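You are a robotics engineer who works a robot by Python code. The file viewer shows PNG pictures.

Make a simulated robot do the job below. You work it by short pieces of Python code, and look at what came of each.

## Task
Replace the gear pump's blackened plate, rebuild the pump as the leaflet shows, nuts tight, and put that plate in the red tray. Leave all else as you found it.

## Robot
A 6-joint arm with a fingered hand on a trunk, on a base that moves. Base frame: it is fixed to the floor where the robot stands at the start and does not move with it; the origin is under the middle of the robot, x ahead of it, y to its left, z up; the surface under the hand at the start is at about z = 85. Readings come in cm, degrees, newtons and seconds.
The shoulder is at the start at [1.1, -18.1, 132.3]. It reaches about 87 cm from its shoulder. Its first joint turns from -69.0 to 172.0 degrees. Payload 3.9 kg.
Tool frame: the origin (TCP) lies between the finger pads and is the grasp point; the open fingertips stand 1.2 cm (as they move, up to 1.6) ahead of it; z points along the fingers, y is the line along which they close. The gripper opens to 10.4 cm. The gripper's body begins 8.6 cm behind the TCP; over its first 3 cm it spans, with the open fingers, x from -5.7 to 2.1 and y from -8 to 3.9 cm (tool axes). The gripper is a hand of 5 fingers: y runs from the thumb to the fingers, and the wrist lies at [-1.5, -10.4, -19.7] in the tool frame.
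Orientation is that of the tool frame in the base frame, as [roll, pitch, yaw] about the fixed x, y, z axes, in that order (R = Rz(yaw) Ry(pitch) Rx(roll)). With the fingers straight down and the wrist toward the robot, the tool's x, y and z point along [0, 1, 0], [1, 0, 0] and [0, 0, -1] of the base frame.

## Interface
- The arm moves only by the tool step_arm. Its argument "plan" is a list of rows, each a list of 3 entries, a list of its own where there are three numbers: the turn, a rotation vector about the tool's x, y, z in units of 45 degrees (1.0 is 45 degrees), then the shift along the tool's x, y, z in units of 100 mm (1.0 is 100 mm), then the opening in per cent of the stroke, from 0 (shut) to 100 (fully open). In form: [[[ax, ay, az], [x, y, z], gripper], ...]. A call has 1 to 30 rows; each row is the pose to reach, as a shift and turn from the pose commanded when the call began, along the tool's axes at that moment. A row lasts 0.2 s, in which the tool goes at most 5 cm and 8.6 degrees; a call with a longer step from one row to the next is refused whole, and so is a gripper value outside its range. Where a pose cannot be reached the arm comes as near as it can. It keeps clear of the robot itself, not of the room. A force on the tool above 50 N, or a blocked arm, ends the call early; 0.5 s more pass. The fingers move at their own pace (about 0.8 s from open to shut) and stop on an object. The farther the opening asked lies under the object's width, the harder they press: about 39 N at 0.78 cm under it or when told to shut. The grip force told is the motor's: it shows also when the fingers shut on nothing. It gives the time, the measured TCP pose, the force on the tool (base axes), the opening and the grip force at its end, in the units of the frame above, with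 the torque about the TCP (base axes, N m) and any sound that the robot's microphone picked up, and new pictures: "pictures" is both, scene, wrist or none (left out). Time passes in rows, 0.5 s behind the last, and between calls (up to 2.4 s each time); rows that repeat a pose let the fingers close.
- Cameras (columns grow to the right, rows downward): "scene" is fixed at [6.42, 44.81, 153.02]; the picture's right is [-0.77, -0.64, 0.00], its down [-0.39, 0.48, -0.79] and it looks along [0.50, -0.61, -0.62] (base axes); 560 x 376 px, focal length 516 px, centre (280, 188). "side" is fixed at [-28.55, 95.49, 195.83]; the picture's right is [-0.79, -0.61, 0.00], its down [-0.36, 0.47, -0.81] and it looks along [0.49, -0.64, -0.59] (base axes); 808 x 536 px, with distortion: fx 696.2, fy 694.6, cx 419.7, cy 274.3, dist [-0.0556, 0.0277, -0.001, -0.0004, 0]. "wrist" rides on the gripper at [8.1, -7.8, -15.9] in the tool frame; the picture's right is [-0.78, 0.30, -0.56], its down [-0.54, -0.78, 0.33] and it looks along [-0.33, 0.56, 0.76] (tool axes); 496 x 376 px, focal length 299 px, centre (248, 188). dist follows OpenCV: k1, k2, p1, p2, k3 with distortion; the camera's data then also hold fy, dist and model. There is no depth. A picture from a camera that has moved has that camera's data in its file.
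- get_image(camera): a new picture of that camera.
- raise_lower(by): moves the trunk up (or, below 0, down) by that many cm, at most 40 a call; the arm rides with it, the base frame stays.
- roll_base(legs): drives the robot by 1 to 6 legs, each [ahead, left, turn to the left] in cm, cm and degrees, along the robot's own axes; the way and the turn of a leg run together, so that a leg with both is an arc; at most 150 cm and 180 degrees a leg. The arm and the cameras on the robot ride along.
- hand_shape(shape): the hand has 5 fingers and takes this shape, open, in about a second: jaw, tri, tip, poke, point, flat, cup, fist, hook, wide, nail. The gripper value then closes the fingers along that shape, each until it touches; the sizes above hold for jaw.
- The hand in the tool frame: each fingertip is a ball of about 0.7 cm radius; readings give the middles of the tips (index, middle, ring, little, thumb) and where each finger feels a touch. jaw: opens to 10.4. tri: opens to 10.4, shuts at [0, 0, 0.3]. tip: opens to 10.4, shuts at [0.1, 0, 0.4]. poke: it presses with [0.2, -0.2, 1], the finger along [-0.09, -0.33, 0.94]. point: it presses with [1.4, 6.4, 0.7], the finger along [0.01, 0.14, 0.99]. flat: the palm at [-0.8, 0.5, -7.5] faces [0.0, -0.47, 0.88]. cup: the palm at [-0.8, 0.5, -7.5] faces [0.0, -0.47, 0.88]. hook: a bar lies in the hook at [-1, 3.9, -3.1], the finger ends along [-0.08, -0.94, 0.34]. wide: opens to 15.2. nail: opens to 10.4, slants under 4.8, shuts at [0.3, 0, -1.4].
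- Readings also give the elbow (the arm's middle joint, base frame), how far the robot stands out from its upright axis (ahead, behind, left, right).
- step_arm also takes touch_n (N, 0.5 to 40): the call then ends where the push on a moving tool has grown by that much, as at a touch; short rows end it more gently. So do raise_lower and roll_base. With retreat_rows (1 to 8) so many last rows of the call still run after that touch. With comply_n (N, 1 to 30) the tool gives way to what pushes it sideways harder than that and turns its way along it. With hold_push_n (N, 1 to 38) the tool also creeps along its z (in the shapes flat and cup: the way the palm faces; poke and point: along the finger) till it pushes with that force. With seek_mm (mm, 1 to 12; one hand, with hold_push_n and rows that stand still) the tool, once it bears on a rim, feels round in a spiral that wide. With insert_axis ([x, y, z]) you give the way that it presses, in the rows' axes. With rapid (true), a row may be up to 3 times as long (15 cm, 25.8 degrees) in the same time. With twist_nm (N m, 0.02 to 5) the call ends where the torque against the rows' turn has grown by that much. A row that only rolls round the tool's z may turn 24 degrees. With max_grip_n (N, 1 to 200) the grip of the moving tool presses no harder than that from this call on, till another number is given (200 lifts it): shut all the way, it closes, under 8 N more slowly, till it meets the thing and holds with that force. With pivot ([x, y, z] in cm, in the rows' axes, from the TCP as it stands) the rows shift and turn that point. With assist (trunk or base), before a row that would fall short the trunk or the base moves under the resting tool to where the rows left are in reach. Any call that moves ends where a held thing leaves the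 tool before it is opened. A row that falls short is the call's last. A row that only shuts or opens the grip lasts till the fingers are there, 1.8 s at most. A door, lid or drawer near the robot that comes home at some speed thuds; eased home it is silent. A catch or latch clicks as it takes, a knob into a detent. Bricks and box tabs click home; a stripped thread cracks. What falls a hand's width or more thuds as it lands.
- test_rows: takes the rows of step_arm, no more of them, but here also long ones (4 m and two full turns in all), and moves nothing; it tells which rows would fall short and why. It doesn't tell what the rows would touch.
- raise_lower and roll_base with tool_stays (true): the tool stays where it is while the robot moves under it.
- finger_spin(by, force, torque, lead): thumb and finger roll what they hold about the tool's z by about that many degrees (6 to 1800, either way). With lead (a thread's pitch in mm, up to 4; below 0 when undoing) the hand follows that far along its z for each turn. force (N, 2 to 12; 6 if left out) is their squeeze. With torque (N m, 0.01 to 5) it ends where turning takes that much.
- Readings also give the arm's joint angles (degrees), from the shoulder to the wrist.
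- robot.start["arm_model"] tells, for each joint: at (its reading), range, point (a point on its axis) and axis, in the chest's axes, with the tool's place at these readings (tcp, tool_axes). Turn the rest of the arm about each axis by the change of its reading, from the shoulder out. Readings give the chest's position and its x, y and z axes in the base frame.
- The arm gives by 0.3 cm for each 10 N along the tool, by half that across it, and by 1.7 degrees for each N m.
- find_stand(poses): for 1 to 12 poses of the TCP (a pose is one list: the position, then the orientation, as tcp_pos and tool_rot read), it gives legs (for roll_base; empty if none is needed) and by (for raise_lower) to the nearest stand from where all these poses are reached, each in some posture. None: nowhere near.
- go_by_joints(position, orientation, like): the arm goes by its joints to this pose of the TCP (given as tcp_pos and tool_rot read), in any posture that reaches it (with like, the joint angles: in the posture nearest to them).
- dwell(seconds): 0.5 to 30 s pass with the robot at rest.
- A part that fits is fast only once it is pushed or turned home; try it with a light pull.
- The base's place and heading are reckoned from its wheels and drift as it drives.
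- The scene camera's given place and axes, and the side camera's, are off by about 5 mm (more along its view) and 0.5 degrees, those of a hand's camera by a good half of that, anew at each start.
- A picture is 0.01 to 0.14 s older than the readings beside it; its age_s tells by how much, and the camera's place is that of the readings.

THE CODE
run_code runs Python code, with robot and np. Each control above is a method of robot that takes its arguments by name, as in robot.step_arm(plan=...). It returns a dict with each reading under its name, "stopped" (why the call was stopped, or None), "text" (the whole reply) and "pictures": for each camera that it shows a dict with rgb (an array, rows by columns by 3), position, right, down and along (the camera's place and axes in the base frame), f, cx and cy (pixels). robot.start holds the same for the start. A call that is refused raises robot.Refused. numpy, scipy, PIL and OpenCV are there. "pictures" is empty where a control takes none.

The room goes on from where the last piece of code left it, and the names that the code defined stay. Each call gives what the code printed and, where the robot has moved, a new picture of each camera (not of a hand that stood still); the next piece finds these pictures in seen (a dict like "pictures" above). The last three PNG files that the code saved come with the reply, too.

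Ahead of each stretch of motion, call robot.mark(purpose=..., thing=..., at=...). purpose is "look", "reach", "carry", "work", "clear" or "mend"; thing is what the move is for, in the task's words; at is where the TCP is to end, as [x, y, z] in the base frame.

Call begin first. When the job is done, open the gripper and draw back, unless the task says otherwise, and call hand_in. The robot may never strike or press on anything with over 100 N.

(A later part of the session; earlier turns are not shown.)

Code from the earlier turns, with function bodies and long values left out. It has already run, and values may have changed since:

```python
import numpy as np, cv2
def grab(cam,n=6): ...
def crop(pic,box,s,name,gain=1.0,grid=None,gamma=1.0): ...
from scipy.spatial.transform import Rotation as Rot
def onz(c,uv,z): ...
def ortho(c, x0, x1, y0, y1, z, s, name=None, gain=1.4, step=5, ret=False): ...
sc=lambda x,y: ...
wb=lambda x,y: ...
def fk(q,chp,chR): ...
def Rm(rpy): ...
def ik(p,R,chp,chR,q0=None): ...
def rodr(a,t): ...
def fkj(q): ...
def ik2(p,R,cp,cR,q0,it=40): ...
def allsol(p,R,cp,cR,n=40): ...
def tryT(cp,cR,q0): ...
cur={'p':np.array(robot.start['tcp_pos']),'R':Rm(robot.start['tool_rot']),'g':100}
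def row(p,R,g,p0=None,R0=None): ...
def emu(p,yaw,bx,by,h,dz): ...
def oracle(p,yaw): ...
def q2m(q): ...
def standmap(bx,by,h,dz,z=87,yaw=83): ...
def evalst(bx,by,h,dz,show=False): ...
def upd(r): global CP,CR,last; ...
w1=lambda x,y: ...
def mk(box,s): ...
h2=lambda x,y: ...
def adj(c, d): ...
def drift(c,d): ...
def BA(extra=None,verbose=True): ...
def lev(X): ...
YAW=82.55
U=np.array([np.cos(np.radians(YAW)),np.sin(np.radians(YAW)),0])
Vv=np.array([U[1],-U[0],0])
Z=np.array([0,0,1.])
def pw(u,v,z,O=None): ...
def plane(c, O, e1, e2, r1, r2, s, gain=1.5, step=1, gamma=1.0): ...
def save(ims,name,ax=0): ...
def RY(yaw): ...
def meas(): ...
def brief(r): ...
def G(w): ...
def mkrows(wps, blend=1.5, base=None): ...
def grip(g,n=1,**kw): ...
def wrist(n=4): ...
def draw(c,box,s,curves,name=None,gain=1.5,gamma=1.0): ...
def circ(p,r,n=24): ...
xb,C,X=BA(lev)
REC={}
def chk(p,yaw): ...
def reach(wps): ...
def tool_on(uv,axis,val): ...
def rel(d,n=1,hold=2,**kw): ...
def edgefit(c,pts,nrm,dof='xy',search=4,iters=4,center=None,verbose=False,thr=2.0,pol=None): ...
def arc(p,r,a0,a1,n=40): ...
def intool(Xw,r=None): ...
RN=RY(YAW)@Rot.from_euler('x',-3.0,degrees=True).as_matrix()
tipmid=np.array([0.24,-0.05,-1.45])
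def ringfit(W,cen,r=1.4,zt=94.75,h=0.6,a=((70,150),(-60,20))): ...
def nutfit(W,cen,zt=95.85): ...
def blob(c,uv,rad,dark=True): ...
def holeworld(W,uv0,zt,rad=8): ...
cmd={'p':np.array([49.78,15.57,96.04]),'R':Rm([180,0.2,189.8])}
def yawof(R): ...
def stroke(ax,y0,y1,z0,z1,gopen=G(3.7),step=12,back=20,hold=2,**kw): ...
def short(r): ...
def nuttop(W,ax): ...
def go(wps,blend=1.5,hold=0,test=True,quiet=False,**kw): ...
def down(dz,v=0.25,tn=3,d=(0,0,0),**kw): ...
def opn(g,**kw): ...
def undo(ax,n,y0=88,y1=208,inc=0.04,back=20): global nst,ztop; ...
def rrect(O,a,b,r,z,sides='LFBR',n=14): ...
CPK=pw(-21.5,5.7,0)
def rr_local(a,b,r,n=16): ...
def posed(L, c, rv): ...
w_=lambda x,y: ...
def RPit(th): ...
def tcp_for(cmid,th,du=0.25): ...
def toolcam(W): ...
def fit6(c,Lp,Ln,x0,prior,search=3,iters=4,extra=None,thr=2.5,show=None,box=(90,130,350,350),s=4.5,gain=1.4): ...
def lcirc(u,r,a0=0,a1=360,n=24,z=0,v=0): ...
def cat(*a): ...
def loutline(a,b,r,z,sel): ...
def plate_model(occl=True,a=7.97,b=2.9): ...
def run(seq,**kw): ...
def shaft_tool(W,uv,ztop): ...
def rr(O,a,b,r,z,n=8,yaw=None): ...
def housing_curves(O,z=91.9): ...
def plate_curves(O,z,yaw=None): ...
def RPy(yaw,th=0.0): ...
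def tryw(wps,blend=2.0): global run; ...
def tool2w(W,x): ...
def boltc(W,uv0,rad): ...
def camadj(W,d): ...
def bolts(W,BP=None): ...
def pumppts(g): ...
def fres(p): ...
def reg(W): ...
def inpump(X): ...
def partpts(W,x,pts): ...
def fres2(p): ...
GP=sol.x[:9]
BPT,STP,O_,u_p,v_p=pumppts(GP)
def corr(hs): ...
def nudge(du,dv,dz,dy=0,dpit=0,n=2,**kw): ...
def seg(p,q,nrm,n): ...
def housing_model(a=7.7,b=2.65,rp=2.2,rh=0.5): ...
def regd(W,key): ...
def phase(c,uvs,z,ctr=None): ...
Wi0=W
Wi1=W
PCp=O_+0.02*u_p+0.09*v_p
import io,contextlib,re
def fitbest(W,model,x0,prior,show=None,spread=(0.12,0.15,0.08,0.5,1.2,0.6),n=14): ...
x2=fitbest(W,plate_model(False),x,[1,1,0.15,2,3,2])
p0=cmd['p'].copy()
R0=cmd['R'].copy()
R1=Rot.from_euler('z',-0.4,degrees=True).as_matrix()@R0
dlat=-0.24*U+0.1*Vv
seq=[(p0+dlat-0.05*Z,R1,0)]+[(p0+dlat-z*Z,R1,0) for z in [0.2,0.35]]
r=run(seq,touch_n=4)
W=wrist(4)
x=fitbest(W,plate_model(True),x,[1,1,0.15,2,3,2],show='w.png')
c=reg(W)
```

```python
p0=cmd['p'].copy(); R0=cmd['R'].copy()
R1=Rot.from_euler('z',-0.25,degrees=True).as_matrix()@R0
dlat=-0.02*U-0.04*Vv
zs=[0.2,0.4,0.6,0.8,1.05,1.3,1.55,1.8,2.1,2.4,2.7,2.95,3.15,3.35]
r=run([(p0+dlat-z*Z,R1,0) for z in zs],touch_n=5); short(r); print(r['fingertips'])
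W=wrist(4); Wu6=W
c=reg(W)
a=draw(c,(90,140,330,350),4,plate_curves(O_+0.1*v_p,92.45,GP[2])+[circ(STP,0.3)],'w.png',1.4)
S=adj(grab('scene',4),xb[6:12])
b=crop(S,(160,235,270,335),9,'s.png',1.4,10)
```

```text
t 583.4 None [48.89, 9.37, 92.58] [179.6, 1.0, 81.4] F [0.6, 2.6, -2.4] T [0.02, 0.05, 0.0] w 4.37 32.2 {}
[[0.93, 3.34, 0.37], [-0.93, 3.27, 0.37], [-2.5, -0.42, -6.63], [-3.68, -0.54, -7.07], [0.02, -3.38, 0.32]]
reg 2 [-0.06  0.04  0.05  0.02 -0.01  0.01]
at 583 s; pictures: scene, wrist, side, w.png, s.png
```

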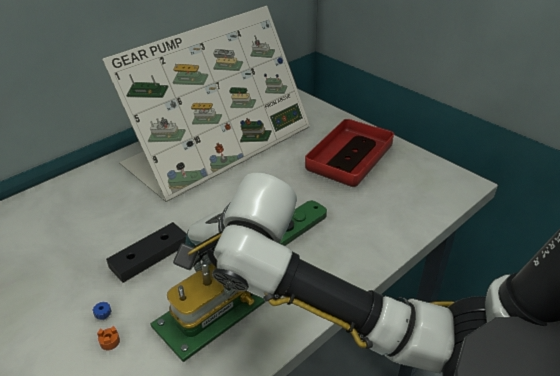

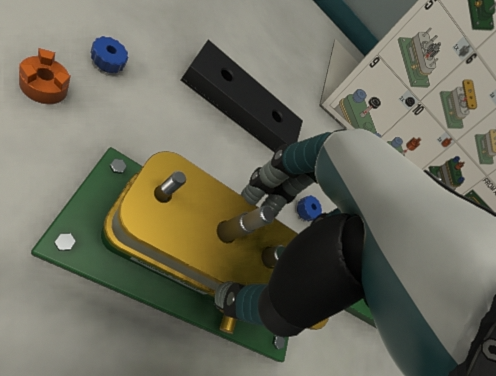

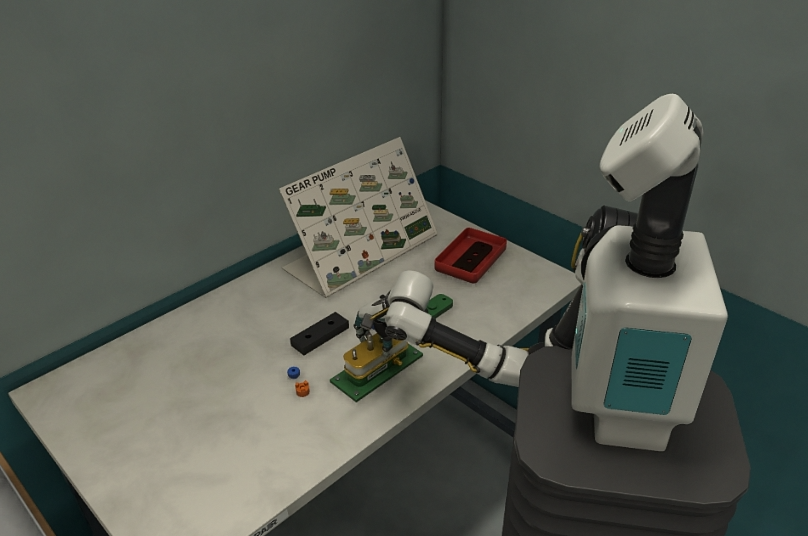

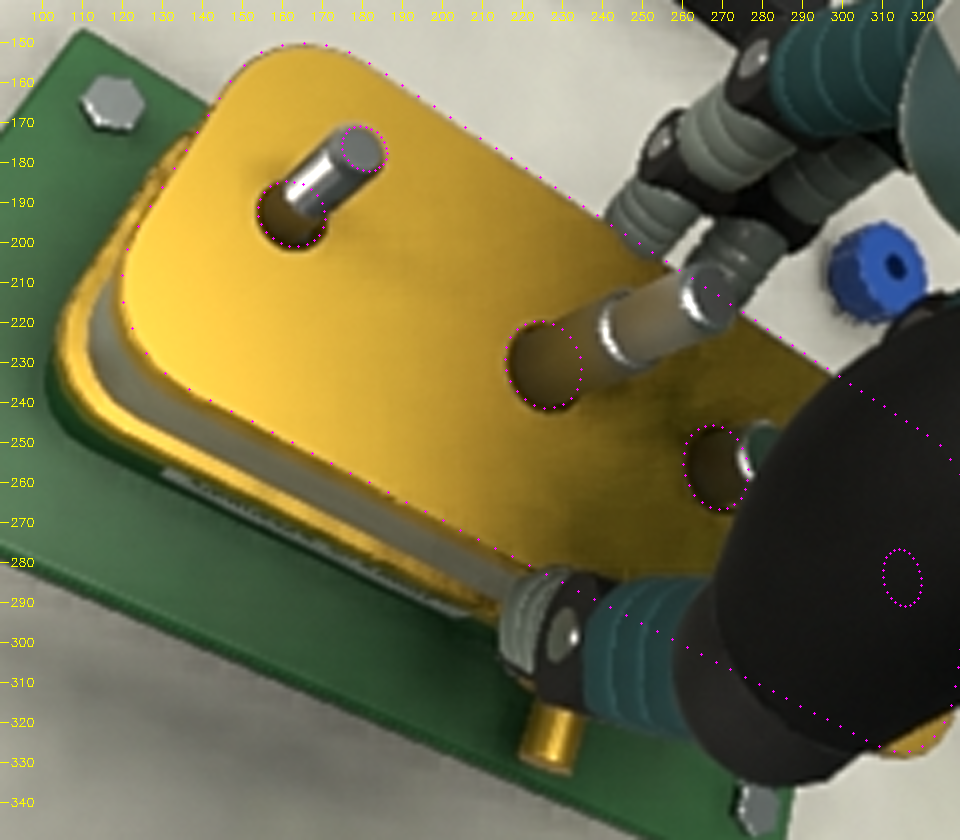

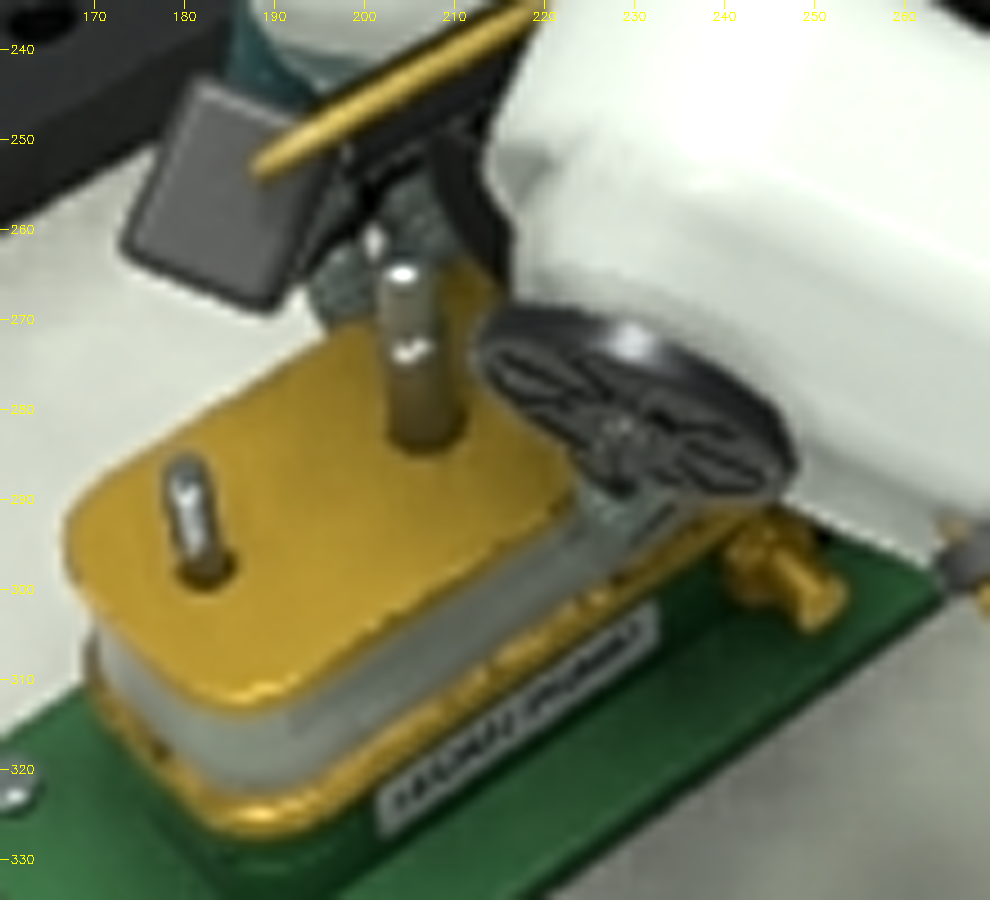

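```python
robot.mark(purpose='clear',thing='upper plate',at=list(PCp+98*Z))
r=run([(cmd['p']+0.06*U,cmd['R'],G(7.0))]); short(r)
W=wrist(4); Wu7=W
xx=fitbest(W,plate_model(True),[-0.05,-0.05,0.0,0.9,1.2,-1.3],[1,1,0.2,1,1,2])
c=reg(W); corr(partpts(c,xx,[(6.3,0,0.55),(-6.3,0,0.55)]))
print(Rot.from_matrix(RN).as_euler('xyz',degrees=True), tipmid, CPK, REC['cover_park']['meas'], REC['ring_pump'])
RG=np.array([51.65,-12.67,0])+1.4*U
p0=cmd['p'].copy()
r=go([(np.array([p0[0],p0[1],98.2]),None,None,1.8),(np.array([54.5,1,97.6]),RY(YAW),None,3.2),(RG+np.array([0.3,0,92.0]),RN,None,3.2)],blend=1.3)
robot.mark(purpose='reach',thing='black ring',at=list(RG+86.1*Z))
r=robot.hand_shape(shape='nail'); upd(r); cur['g']=100
r=go([(RG-0.24*U+np.array([0.1,0,88.6]),RN,G(3.6),0.8)])
W=wrist(4); Wr3=W
print(r['fingertips'])
a=crop(W,(150,170,330,330),5.5,'w.png',2.0,10,0.8)
```

```text
t 584.6 None [48.91, 9.37, 92.53] [179.6, 1.1, 81.3] F [-0.5, 0.6, -0.1] T [-0.02, 0.01, 0.01] w 7.06 0.1 {}
fit6 [-0.06 -0.05  0.1   0.76  2.26 -2.02] sd [0.01 0.02 0.04 0.43 0.68 0.37] n 70 / 74 res 0.25
reg 2 [-0.07 -0.05 -0.07 -0.03  0.02  0.03]
holes [[6.13, -0.1, 91.93], [-6.46, 0.05, 91.69]] du 0.18 dv 0.12 dyaw -0.54
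[177.     0.    82.55] [ 0.24 -0.05 -1.45] [ 51.74 -12.64   0.  ] [51.64, -12.7, 86.34] {'p': array([49.14, 10.85, 93.36]), 'rot': [177.1, -0.1, 82.5]}
t 588.1 None [51.83, -11.48, 91.98] [177.5, 0.4, 82.5] F [0.0, 1.1, 0.5] T [-0.02, -0.01, 0.0] w 7.04 0.1 {}
   meas-cmd [-0.3  -0.2  -0.02] touch None
t 590.7 None [51.73, -11.71, 88.41] [177.4, 0.5, 82.5] F [-0.3, 0.1, 0.5] T [0.02, 0.0, -0.04] w 3.78 0.0 {}
   meas-cmd [-0.17 -0.19 -0.19] touch None
[[0.2, 2.3, -1.53], [-0.81, -0.36, -4.82], [-2.47, -0.68, -5.58], [-3.64, -0.8, -6.34], [0.11, -2.57, -1.43]]
at 591 s; pictures: scene, wrist, side, w.png
```

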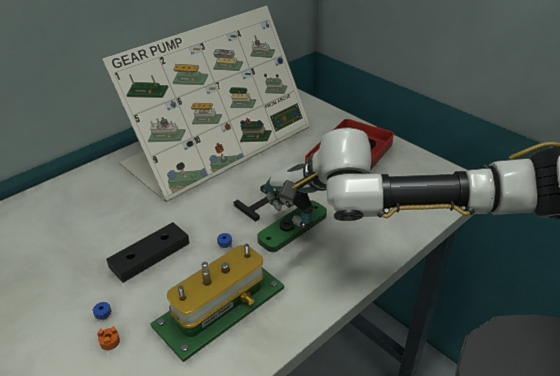

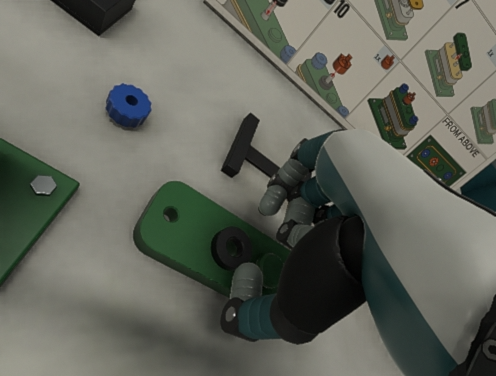

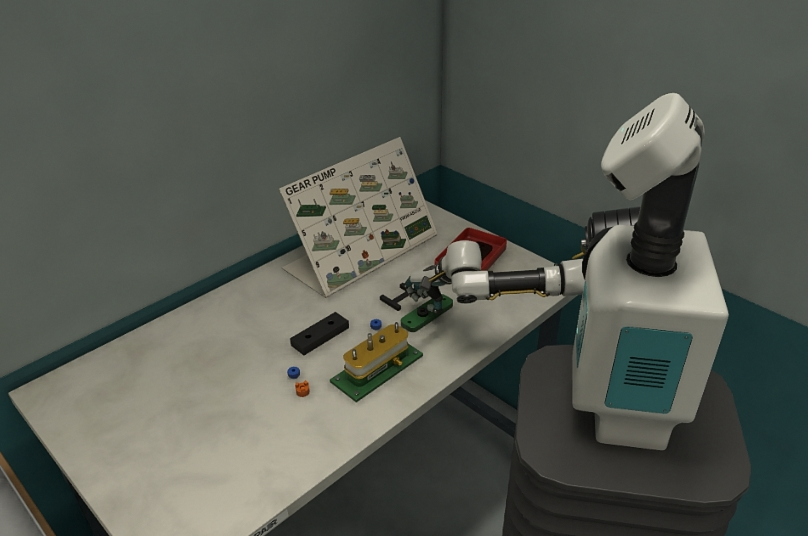

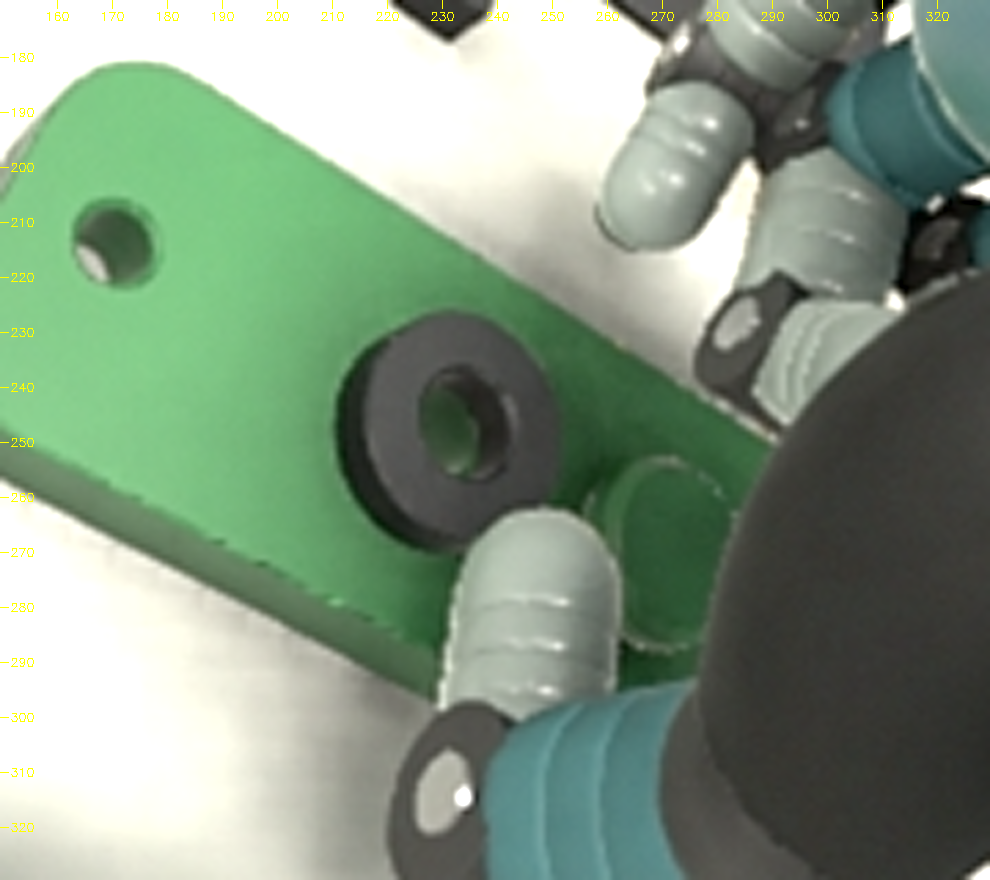

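```python
def ring_model(R_=1.4,ri=0.63,h=0.75,a0=-100,a1=170):
    return cat(lcirc(0,R_,20,a1,16,0.02),lcirc(0,R_,-80,-5,10,h),lcirc(0,R_,-75,0,8,0.03),lcirc(0,ri,-120,60,14,0.0))
def cover_model(a=7.6,b=2.52,h=1.62):
    return cat(seg((2.9,b,0.05),(6.1,b,0.05),(0,1,0),12),seg((3.0,-b,h-0.05),(6.1,-b,h-0.05),(0,-1,0),12),
               seg((a,-1.1,0.3),(a,1.1,0.3),(1,0,0),8),
               lcirc(a-1.4,1.4,10,80,6,0.05,b-1.4),lcirc(a-1.4,1.4,-80,-30,5,h-0.1,-(b-1.4)),lcirc(6.3,0.5,-110,40,14))
Rt=Rot.from_euler('xyz',W['rot'],degrees=True).as_matrix()
e0=Rot.from_matrix(Rt.T@RY(82.6)).as_euler('xyz',degrees=True); print(e0)
xc=fitbest(W,cover_model(),np.r_[shaft_tool(W,(170.5,214),86.85)-np.array([6.3,0,0]),e0],[1,1,0.3,0.3,0.3,2],show='a.png')
print('cover',tool2w(W,xc))
xr=fitbest(W,ring_model(),np.r_[shaft_tool(W,(234.3,246.3),87.6),e0],[1,1,0.3,0.3,0.3,0.1],show='w.png',spread=(0.05,0.05,0.1,0,0,0))
print('ring',tool2w(W,xr))
```

```text
[ 2.6   0.5  -0.08]
fit6 [-1.34 -0.08  1.96  3.55  0.71 -0.65] sd [0.01 0.03 0.05 0.31 0.34 0.34] n 54 / 57 res 0.13
cover [ 51.56 -13.06  86.46]
fit6 [ 0.3  -0.22  1.13  2.4   0.23 -0.08] sd [0.04 0.05 0.11 0.36 0.4  0.1 ] n 47 / 48 res 0.28
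ring [ 51.6  -11.4   87.26]
at 591 s; pictures: a.png, w.png
```

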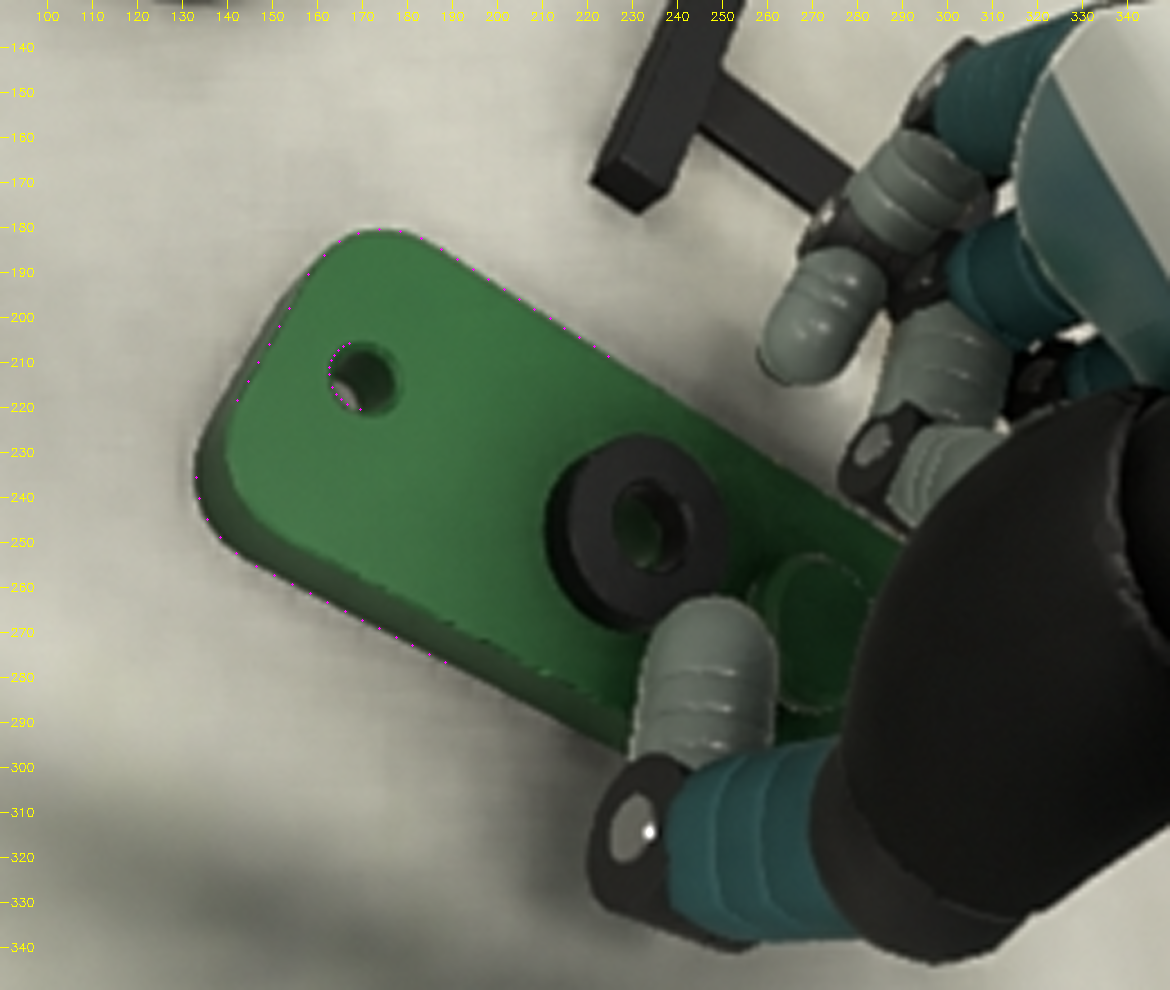

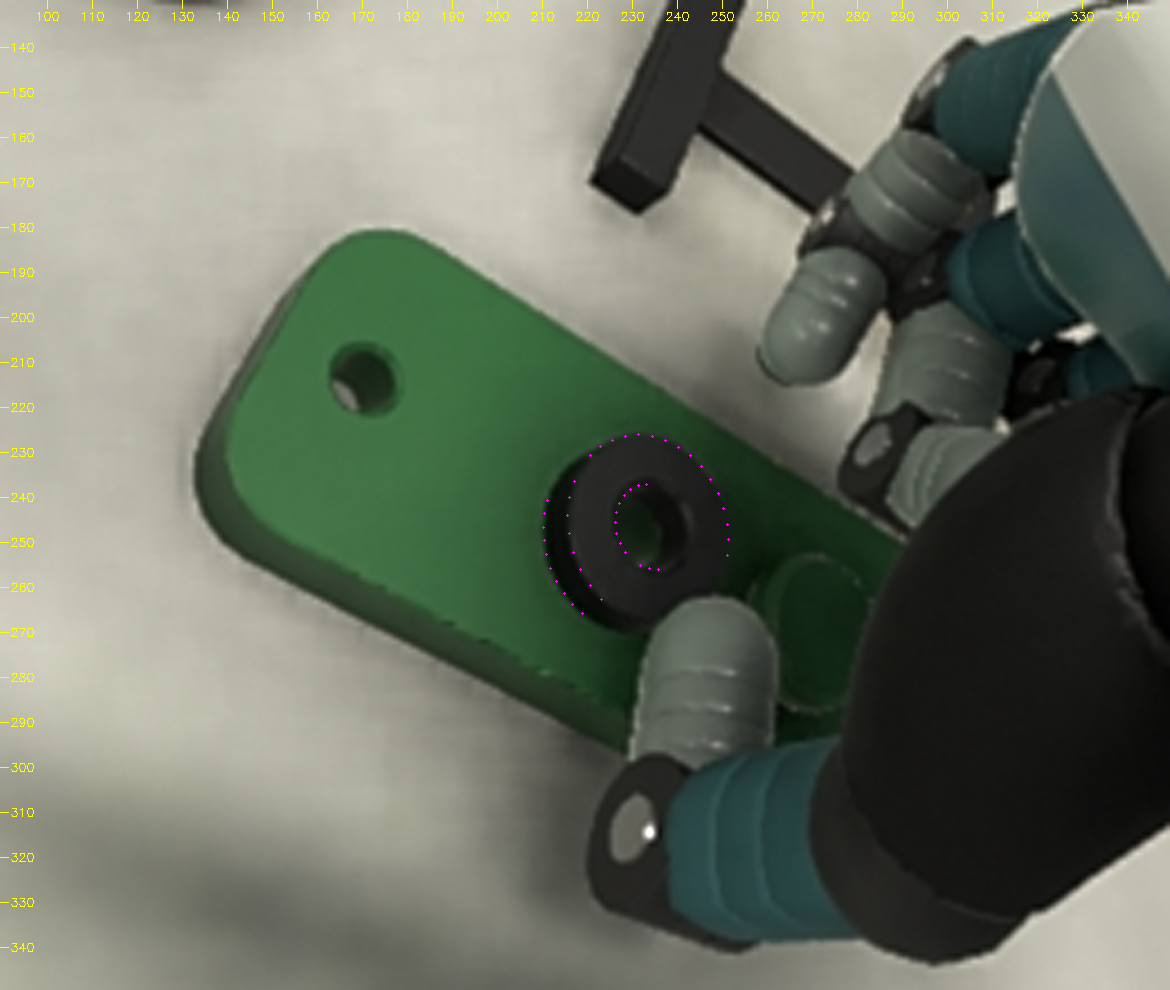

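```python
p0=cmd['p'].copy(); R0=cmd['R'].copy(); g=G(3.5)
dl=R0@np.array([0.06,-0.12,0]); az=R0[:,2]
seq=[(p0+dl*min(1,t/0.8)+az*t,R0,g) for t in [0.4,0.8,1.3,1.7,2.0,2.2,2.4,2.6,2.8,3.0]]
r=run(seq,touch_n=2.5); short(r); print(r['fingertips'],r.get('touch'))
W=wrist(4); Wr4=W
a=crop(W,(170,170,330,330),6,'w.png',2.0,10,0.8)
```

```text
t 593.3 stopped in row 10: the force on the tool changed by as much as was asked; the commanded pose now lies on the row's line, as far along as the tool got [51.78, -11.36, 85.95] [177.5, 0.4, 82.5] F [0.1, 0.4, 1.2] T [0.0, 0.01, 0.01] w 3.58 0.1 {}
[[0.28, 2.52, -1.4], [-0.9, -0.41, -4.72], [-2.51, -0.76, -5.52], [-3.57, -0.85, -6.1], [0.19, -2.58, -1.54]] [None, None, None, None, [0.12, -2.55, -0.71]]
at 593 s; pictures: scene, wrist, side, w.png
```

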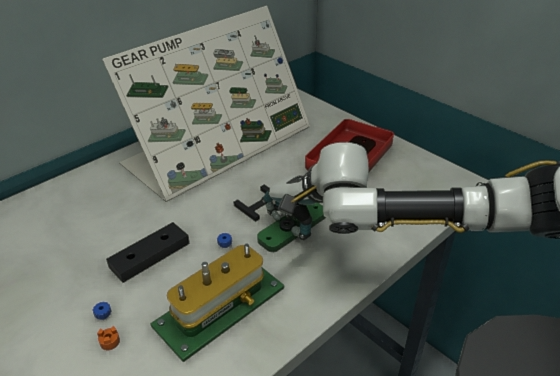

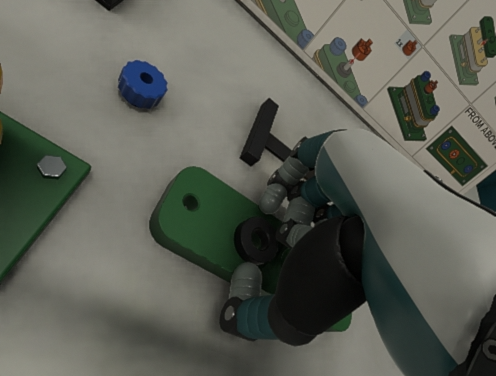

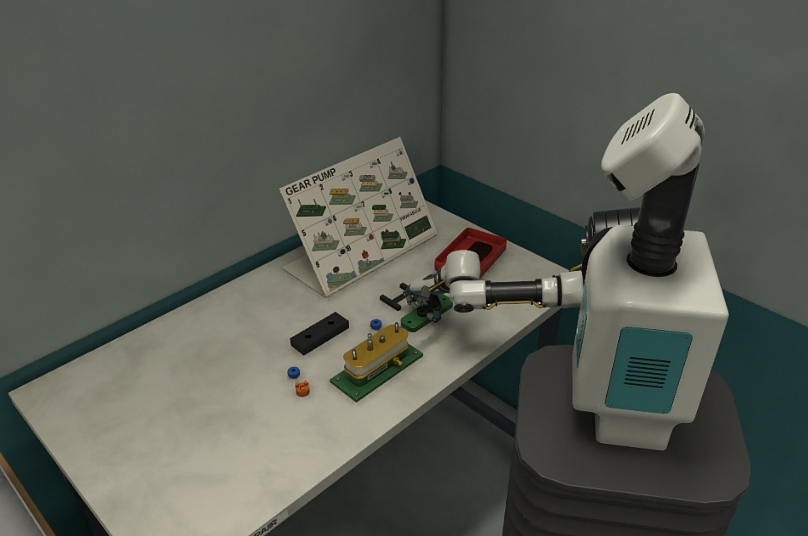

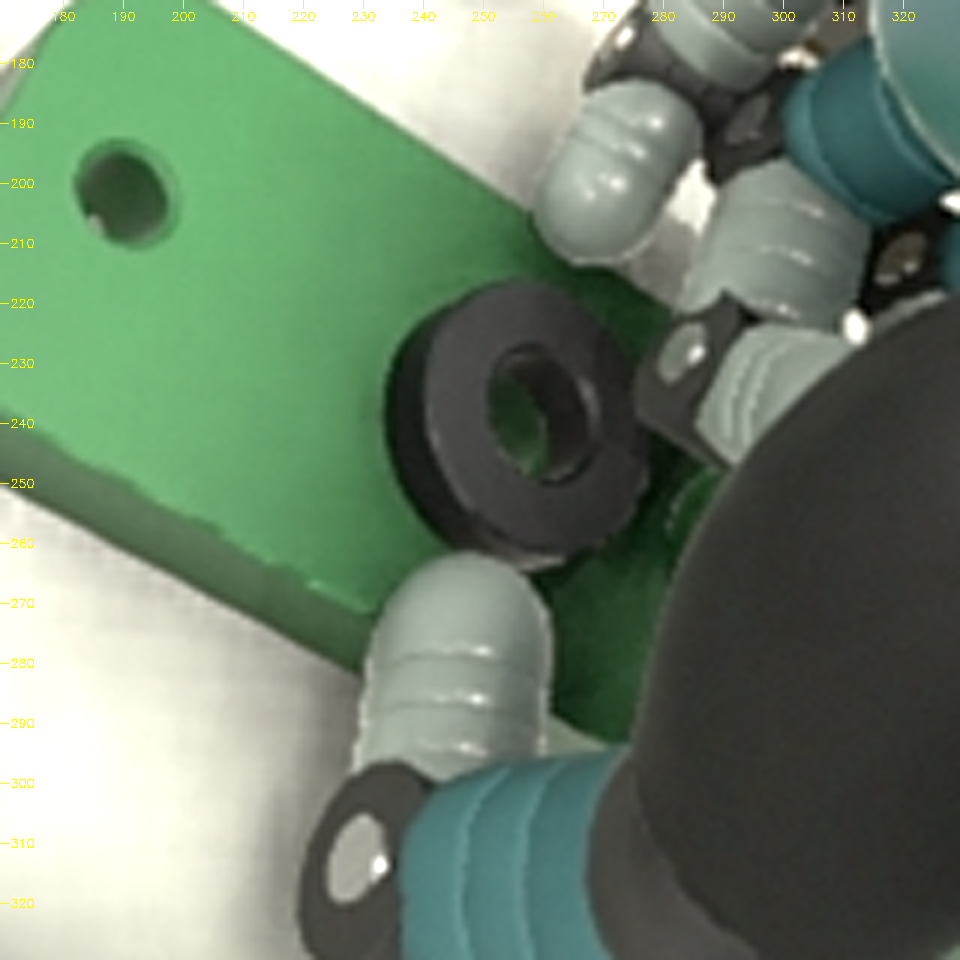

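```python
def resync(r,keepR=True):
    cmd['p']=np.array(r['tcp_pos'],float)
p1=cmd['p'].copy()
r=run([(p1,cmd['R'],0)]*4,max_grip_n=5,hold_push_n=3); short(r); print(r['fingertips'],r.get('touch')); print(r['text'].split('\n')[-1])
W=wrist(4); Wr5=W
a=crop(W,(170,170,330,330),6,'w.png',2.0,10,0.8)
```

```text
t 595.5 None [51.62, -11.4, 85.82] [177.5, 0.4, 82.5] F [-0.82, 0.34, 3.4] T [0.04, 0.07, 0.0] w 2.33 4.5 {}
[[0.3, 1.95, -1.24], [-0.94, -0.31, -5.68], [-2.52, -0.63, -6.27], [-3.55, -0.55, -6.83], [0.13, -2.07, -1.52]] [[0.16, 1.41, -1.38], None, None, None, [0.07, -1.48, -1.09]]
chest axes: [[0.887, 0.4618, -0.0026], [-0.4618, 0.887, 0.0031], [0.0038, -0.0016, 1.0]]
at 596 s; pictures: scene, wrist, side, w.png
```

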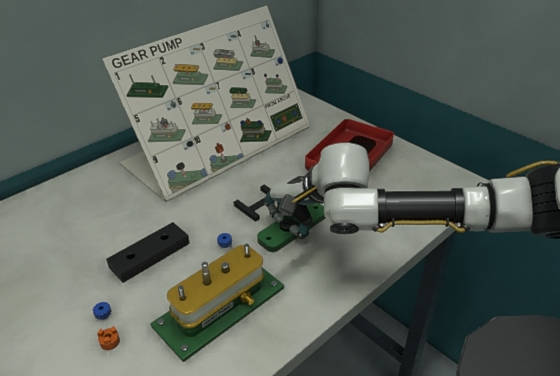

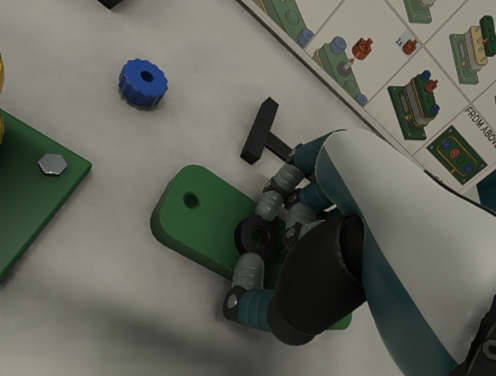

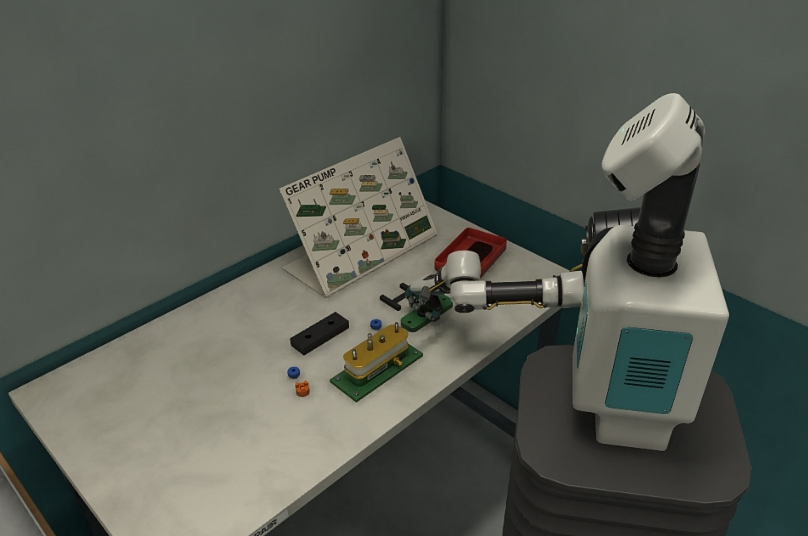

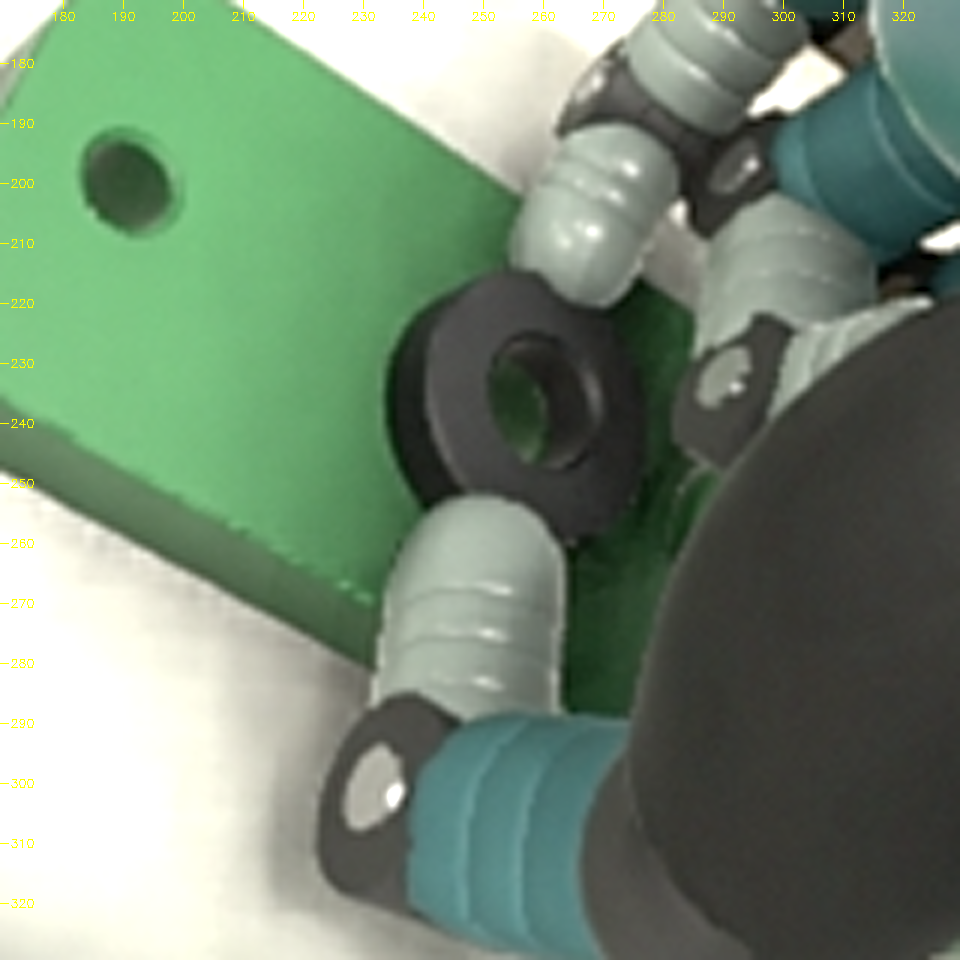

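```python
cmd['p']=cmd['p']-0.15*Z
robot.mark(purpose='carry',thing='black ring',at=[58.8,9.6,84.4])
p0=cmd['p'].copy()
r=run([(p0+dz*Z,cmd['R'],0) for dz in [0.5,1.3,2.1,2.9]]); short(r); print(r['fingertips'],r.get('touch'))
W=wrist(4); Wr6=W
a=crop(W,(170,170,330,330),6,'w.png',2.0,10,0.8)
```

```text
t 596.7 None [51.72, -11.53, 88.6] [177.4, 0.4, 82.4] F [-0.9, -0.1, -0.6] T [0.0, 0.01, 0.0] w 2.28 4.6 {}
[[0.3, 1.95, -1.24], [-0.94, -0.31, -5.68], [-2.52, -0.42, -6.37], [-3.55, -0.55, -6.83], [0.13, -2.07, -1.52]] [[0.23, 1.44, -1.36], None, None, None, [0.04, -1.41, -1.28]]
at 597 s; pictures: scene, wrist, side, w.png
```

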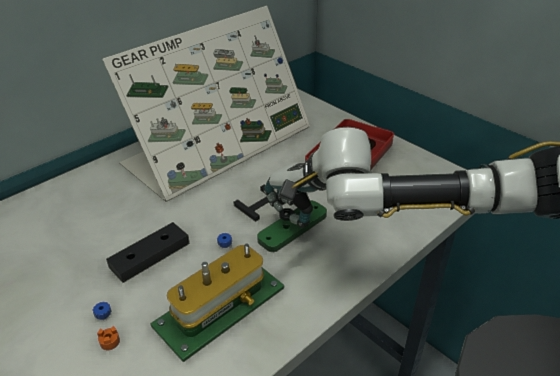

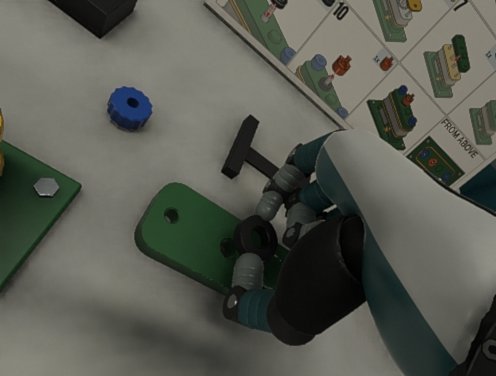

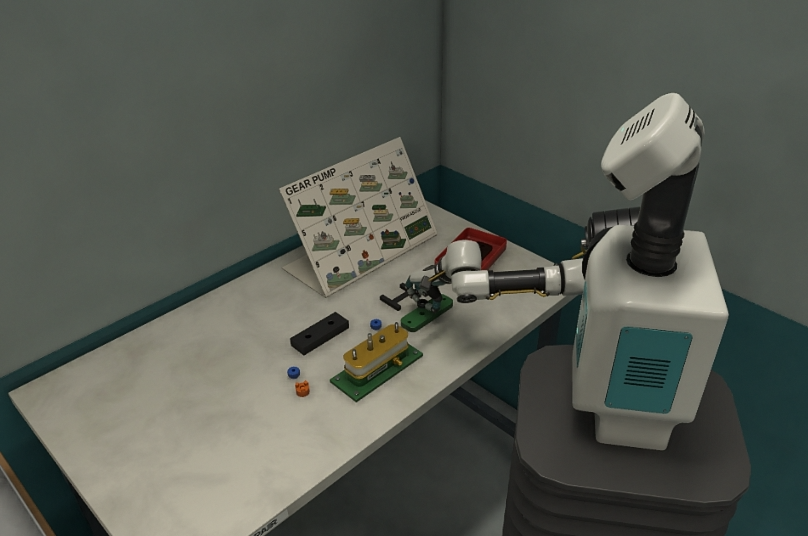

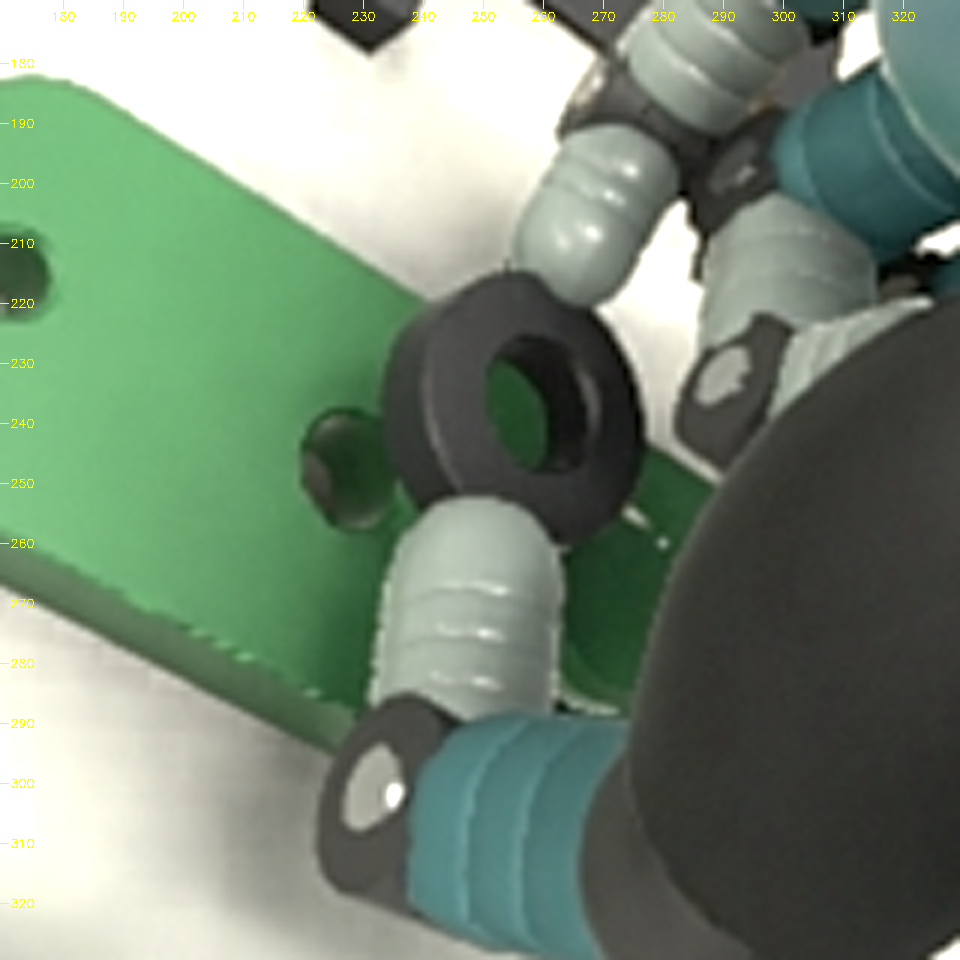

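```python
for Wx,uvs in [(Wi0,[(102,157.5),(54,221),(252,247.5)]),(Wi1,[(107,148.5),(56,215)]),(Wu6,[(208.5,39.5),(181,75),(302.5,122)])]:
    print([np.round(inpump(onz(Wx,uv,87.5)),2) for uv in uvs])
xr=fitbest(W,ring_model(a1=175),np.array([0.25,-0.05,-1.55,2.5,0,0]),[1,1,0.3,3,3,0.1],show='w.png',spread=(0.05,0.05,0.1,1,1,0))
```

```text
[array([ 9.01, 20.59, 87.5 ]), array([ 8.94, 15.24, 87.5 ]), array([-4.87, 20.62, 87.5 ])]
[array([ 9.01, 20.48, 87.5 ]), array([ 8.96, 15.11, 87.5 ])]
[array([ 8.91, 20.48, 87.5 ]), array([ 9.12, 13.81, 87.5 ]), array([-5.  , 20.26, 87.5 ])]
fit6 [ 0.24 -0.14 -1.59  2.66  1.57  0.  ] sd [0.07 0.08 0.14 0.97 1.09 0.1 ] n 42 / 48 res 0.21
at 597 s; pictures: w.png
```

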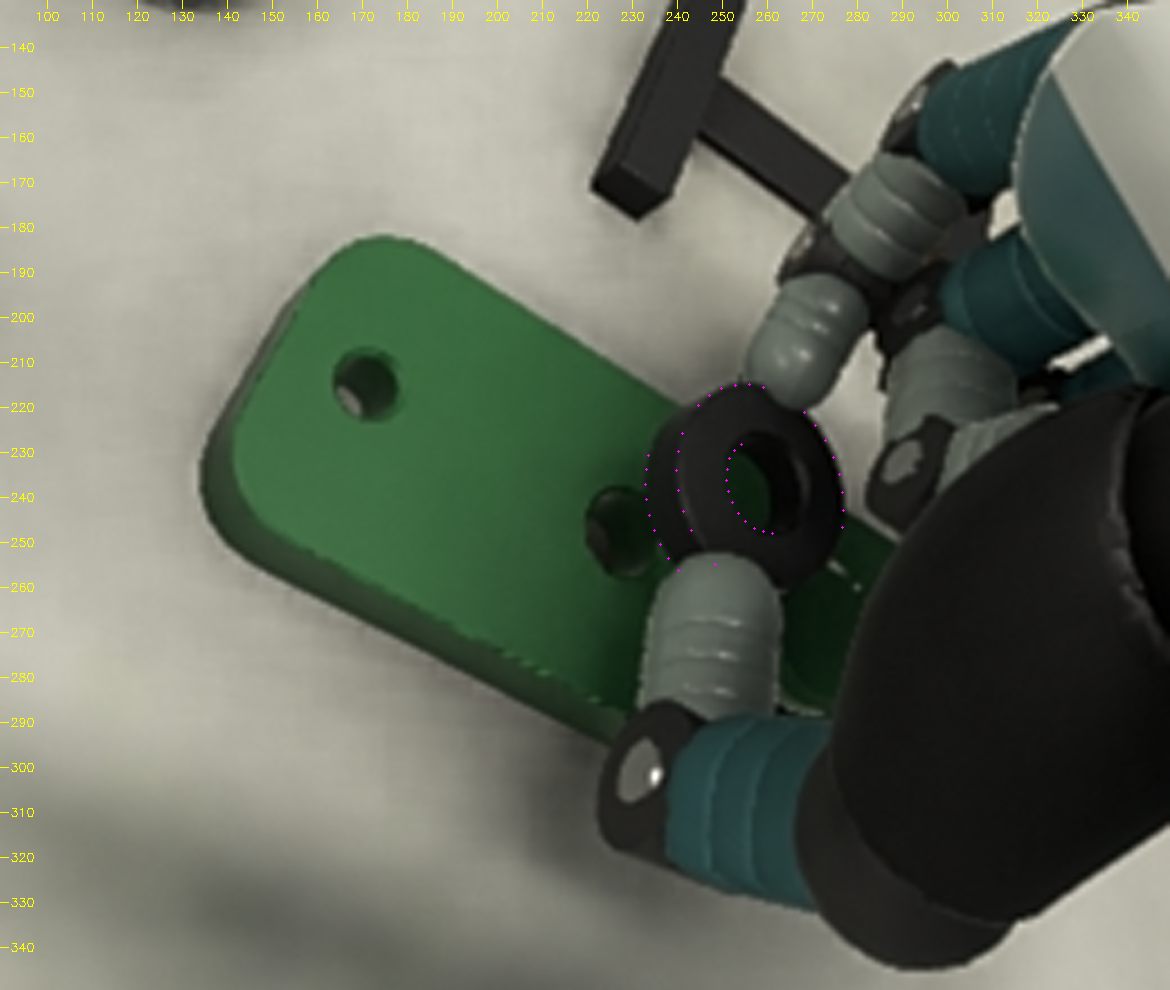

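```python
RPK=O_+2.1*u_p+18.05*v_p
T=RPK-0.24*U+0.14*Vv+np.array([0.12,0.05,0])
robot.mark(purpose='carry',thing='black ring',at=list(T+86.7*Z))
r=go([(np.array([56.5,-7,91.0]),None,None,2.5),(np.array([65,6,91.0]),None,None,3.2),(T+89.5*Z,None,None,2.2),(T+87.7*Z,None,None,0.8)],blend=1.5)
print(r['fingertips'],r.get('touch'))
r=down(1.5,0.2,2.5)
W=wrist(4); Wr7=W
a=crop(W,(170,170,330,330),6,'w.png',2.5,10,0.7)
```

```text
t 600.5 None [66.99, 9.04, 87.54] [177.5, 0.4, 82.5] F [0.8, -0.6, 0.9] T [0.02, -0.01, 0.0] w 2.24 5.1 {}
   meas-cmd [-0.23  0.03 -0.16] touch [[0.22, 1.49, -1.28], None, None, None, [0.1, -1.4, -1.38]]
[[0.27, 1.82, -1.26], [-0.94, -0.31, -5.68], [-2.52, -0.42, -6.37], [-3.55, -0.55, -6.83], [0.13, -2.07, -1.52]] [[0.22, 1.49, -1.28], None, None, None, [0.1, -1.4, -1.38]]
t 602.3 stopped in row 7: the force on the tool changed by as much as was asked; the commanded pose now lies on the row's line, as far along as the tool got [67.01, 9.01, 86.87] [177.5, 0.4, 82.5] F [-0.1, -0.6, 1.1] T [0.02, 0.02, -0.03] w 2.24 4.9 {}
   touch [[0.15, 1.44, -1.29], None, None, None, [0.12, -1.43, -1.3]]
at 602 s; pictures: scene, wrist, side, w.png
```

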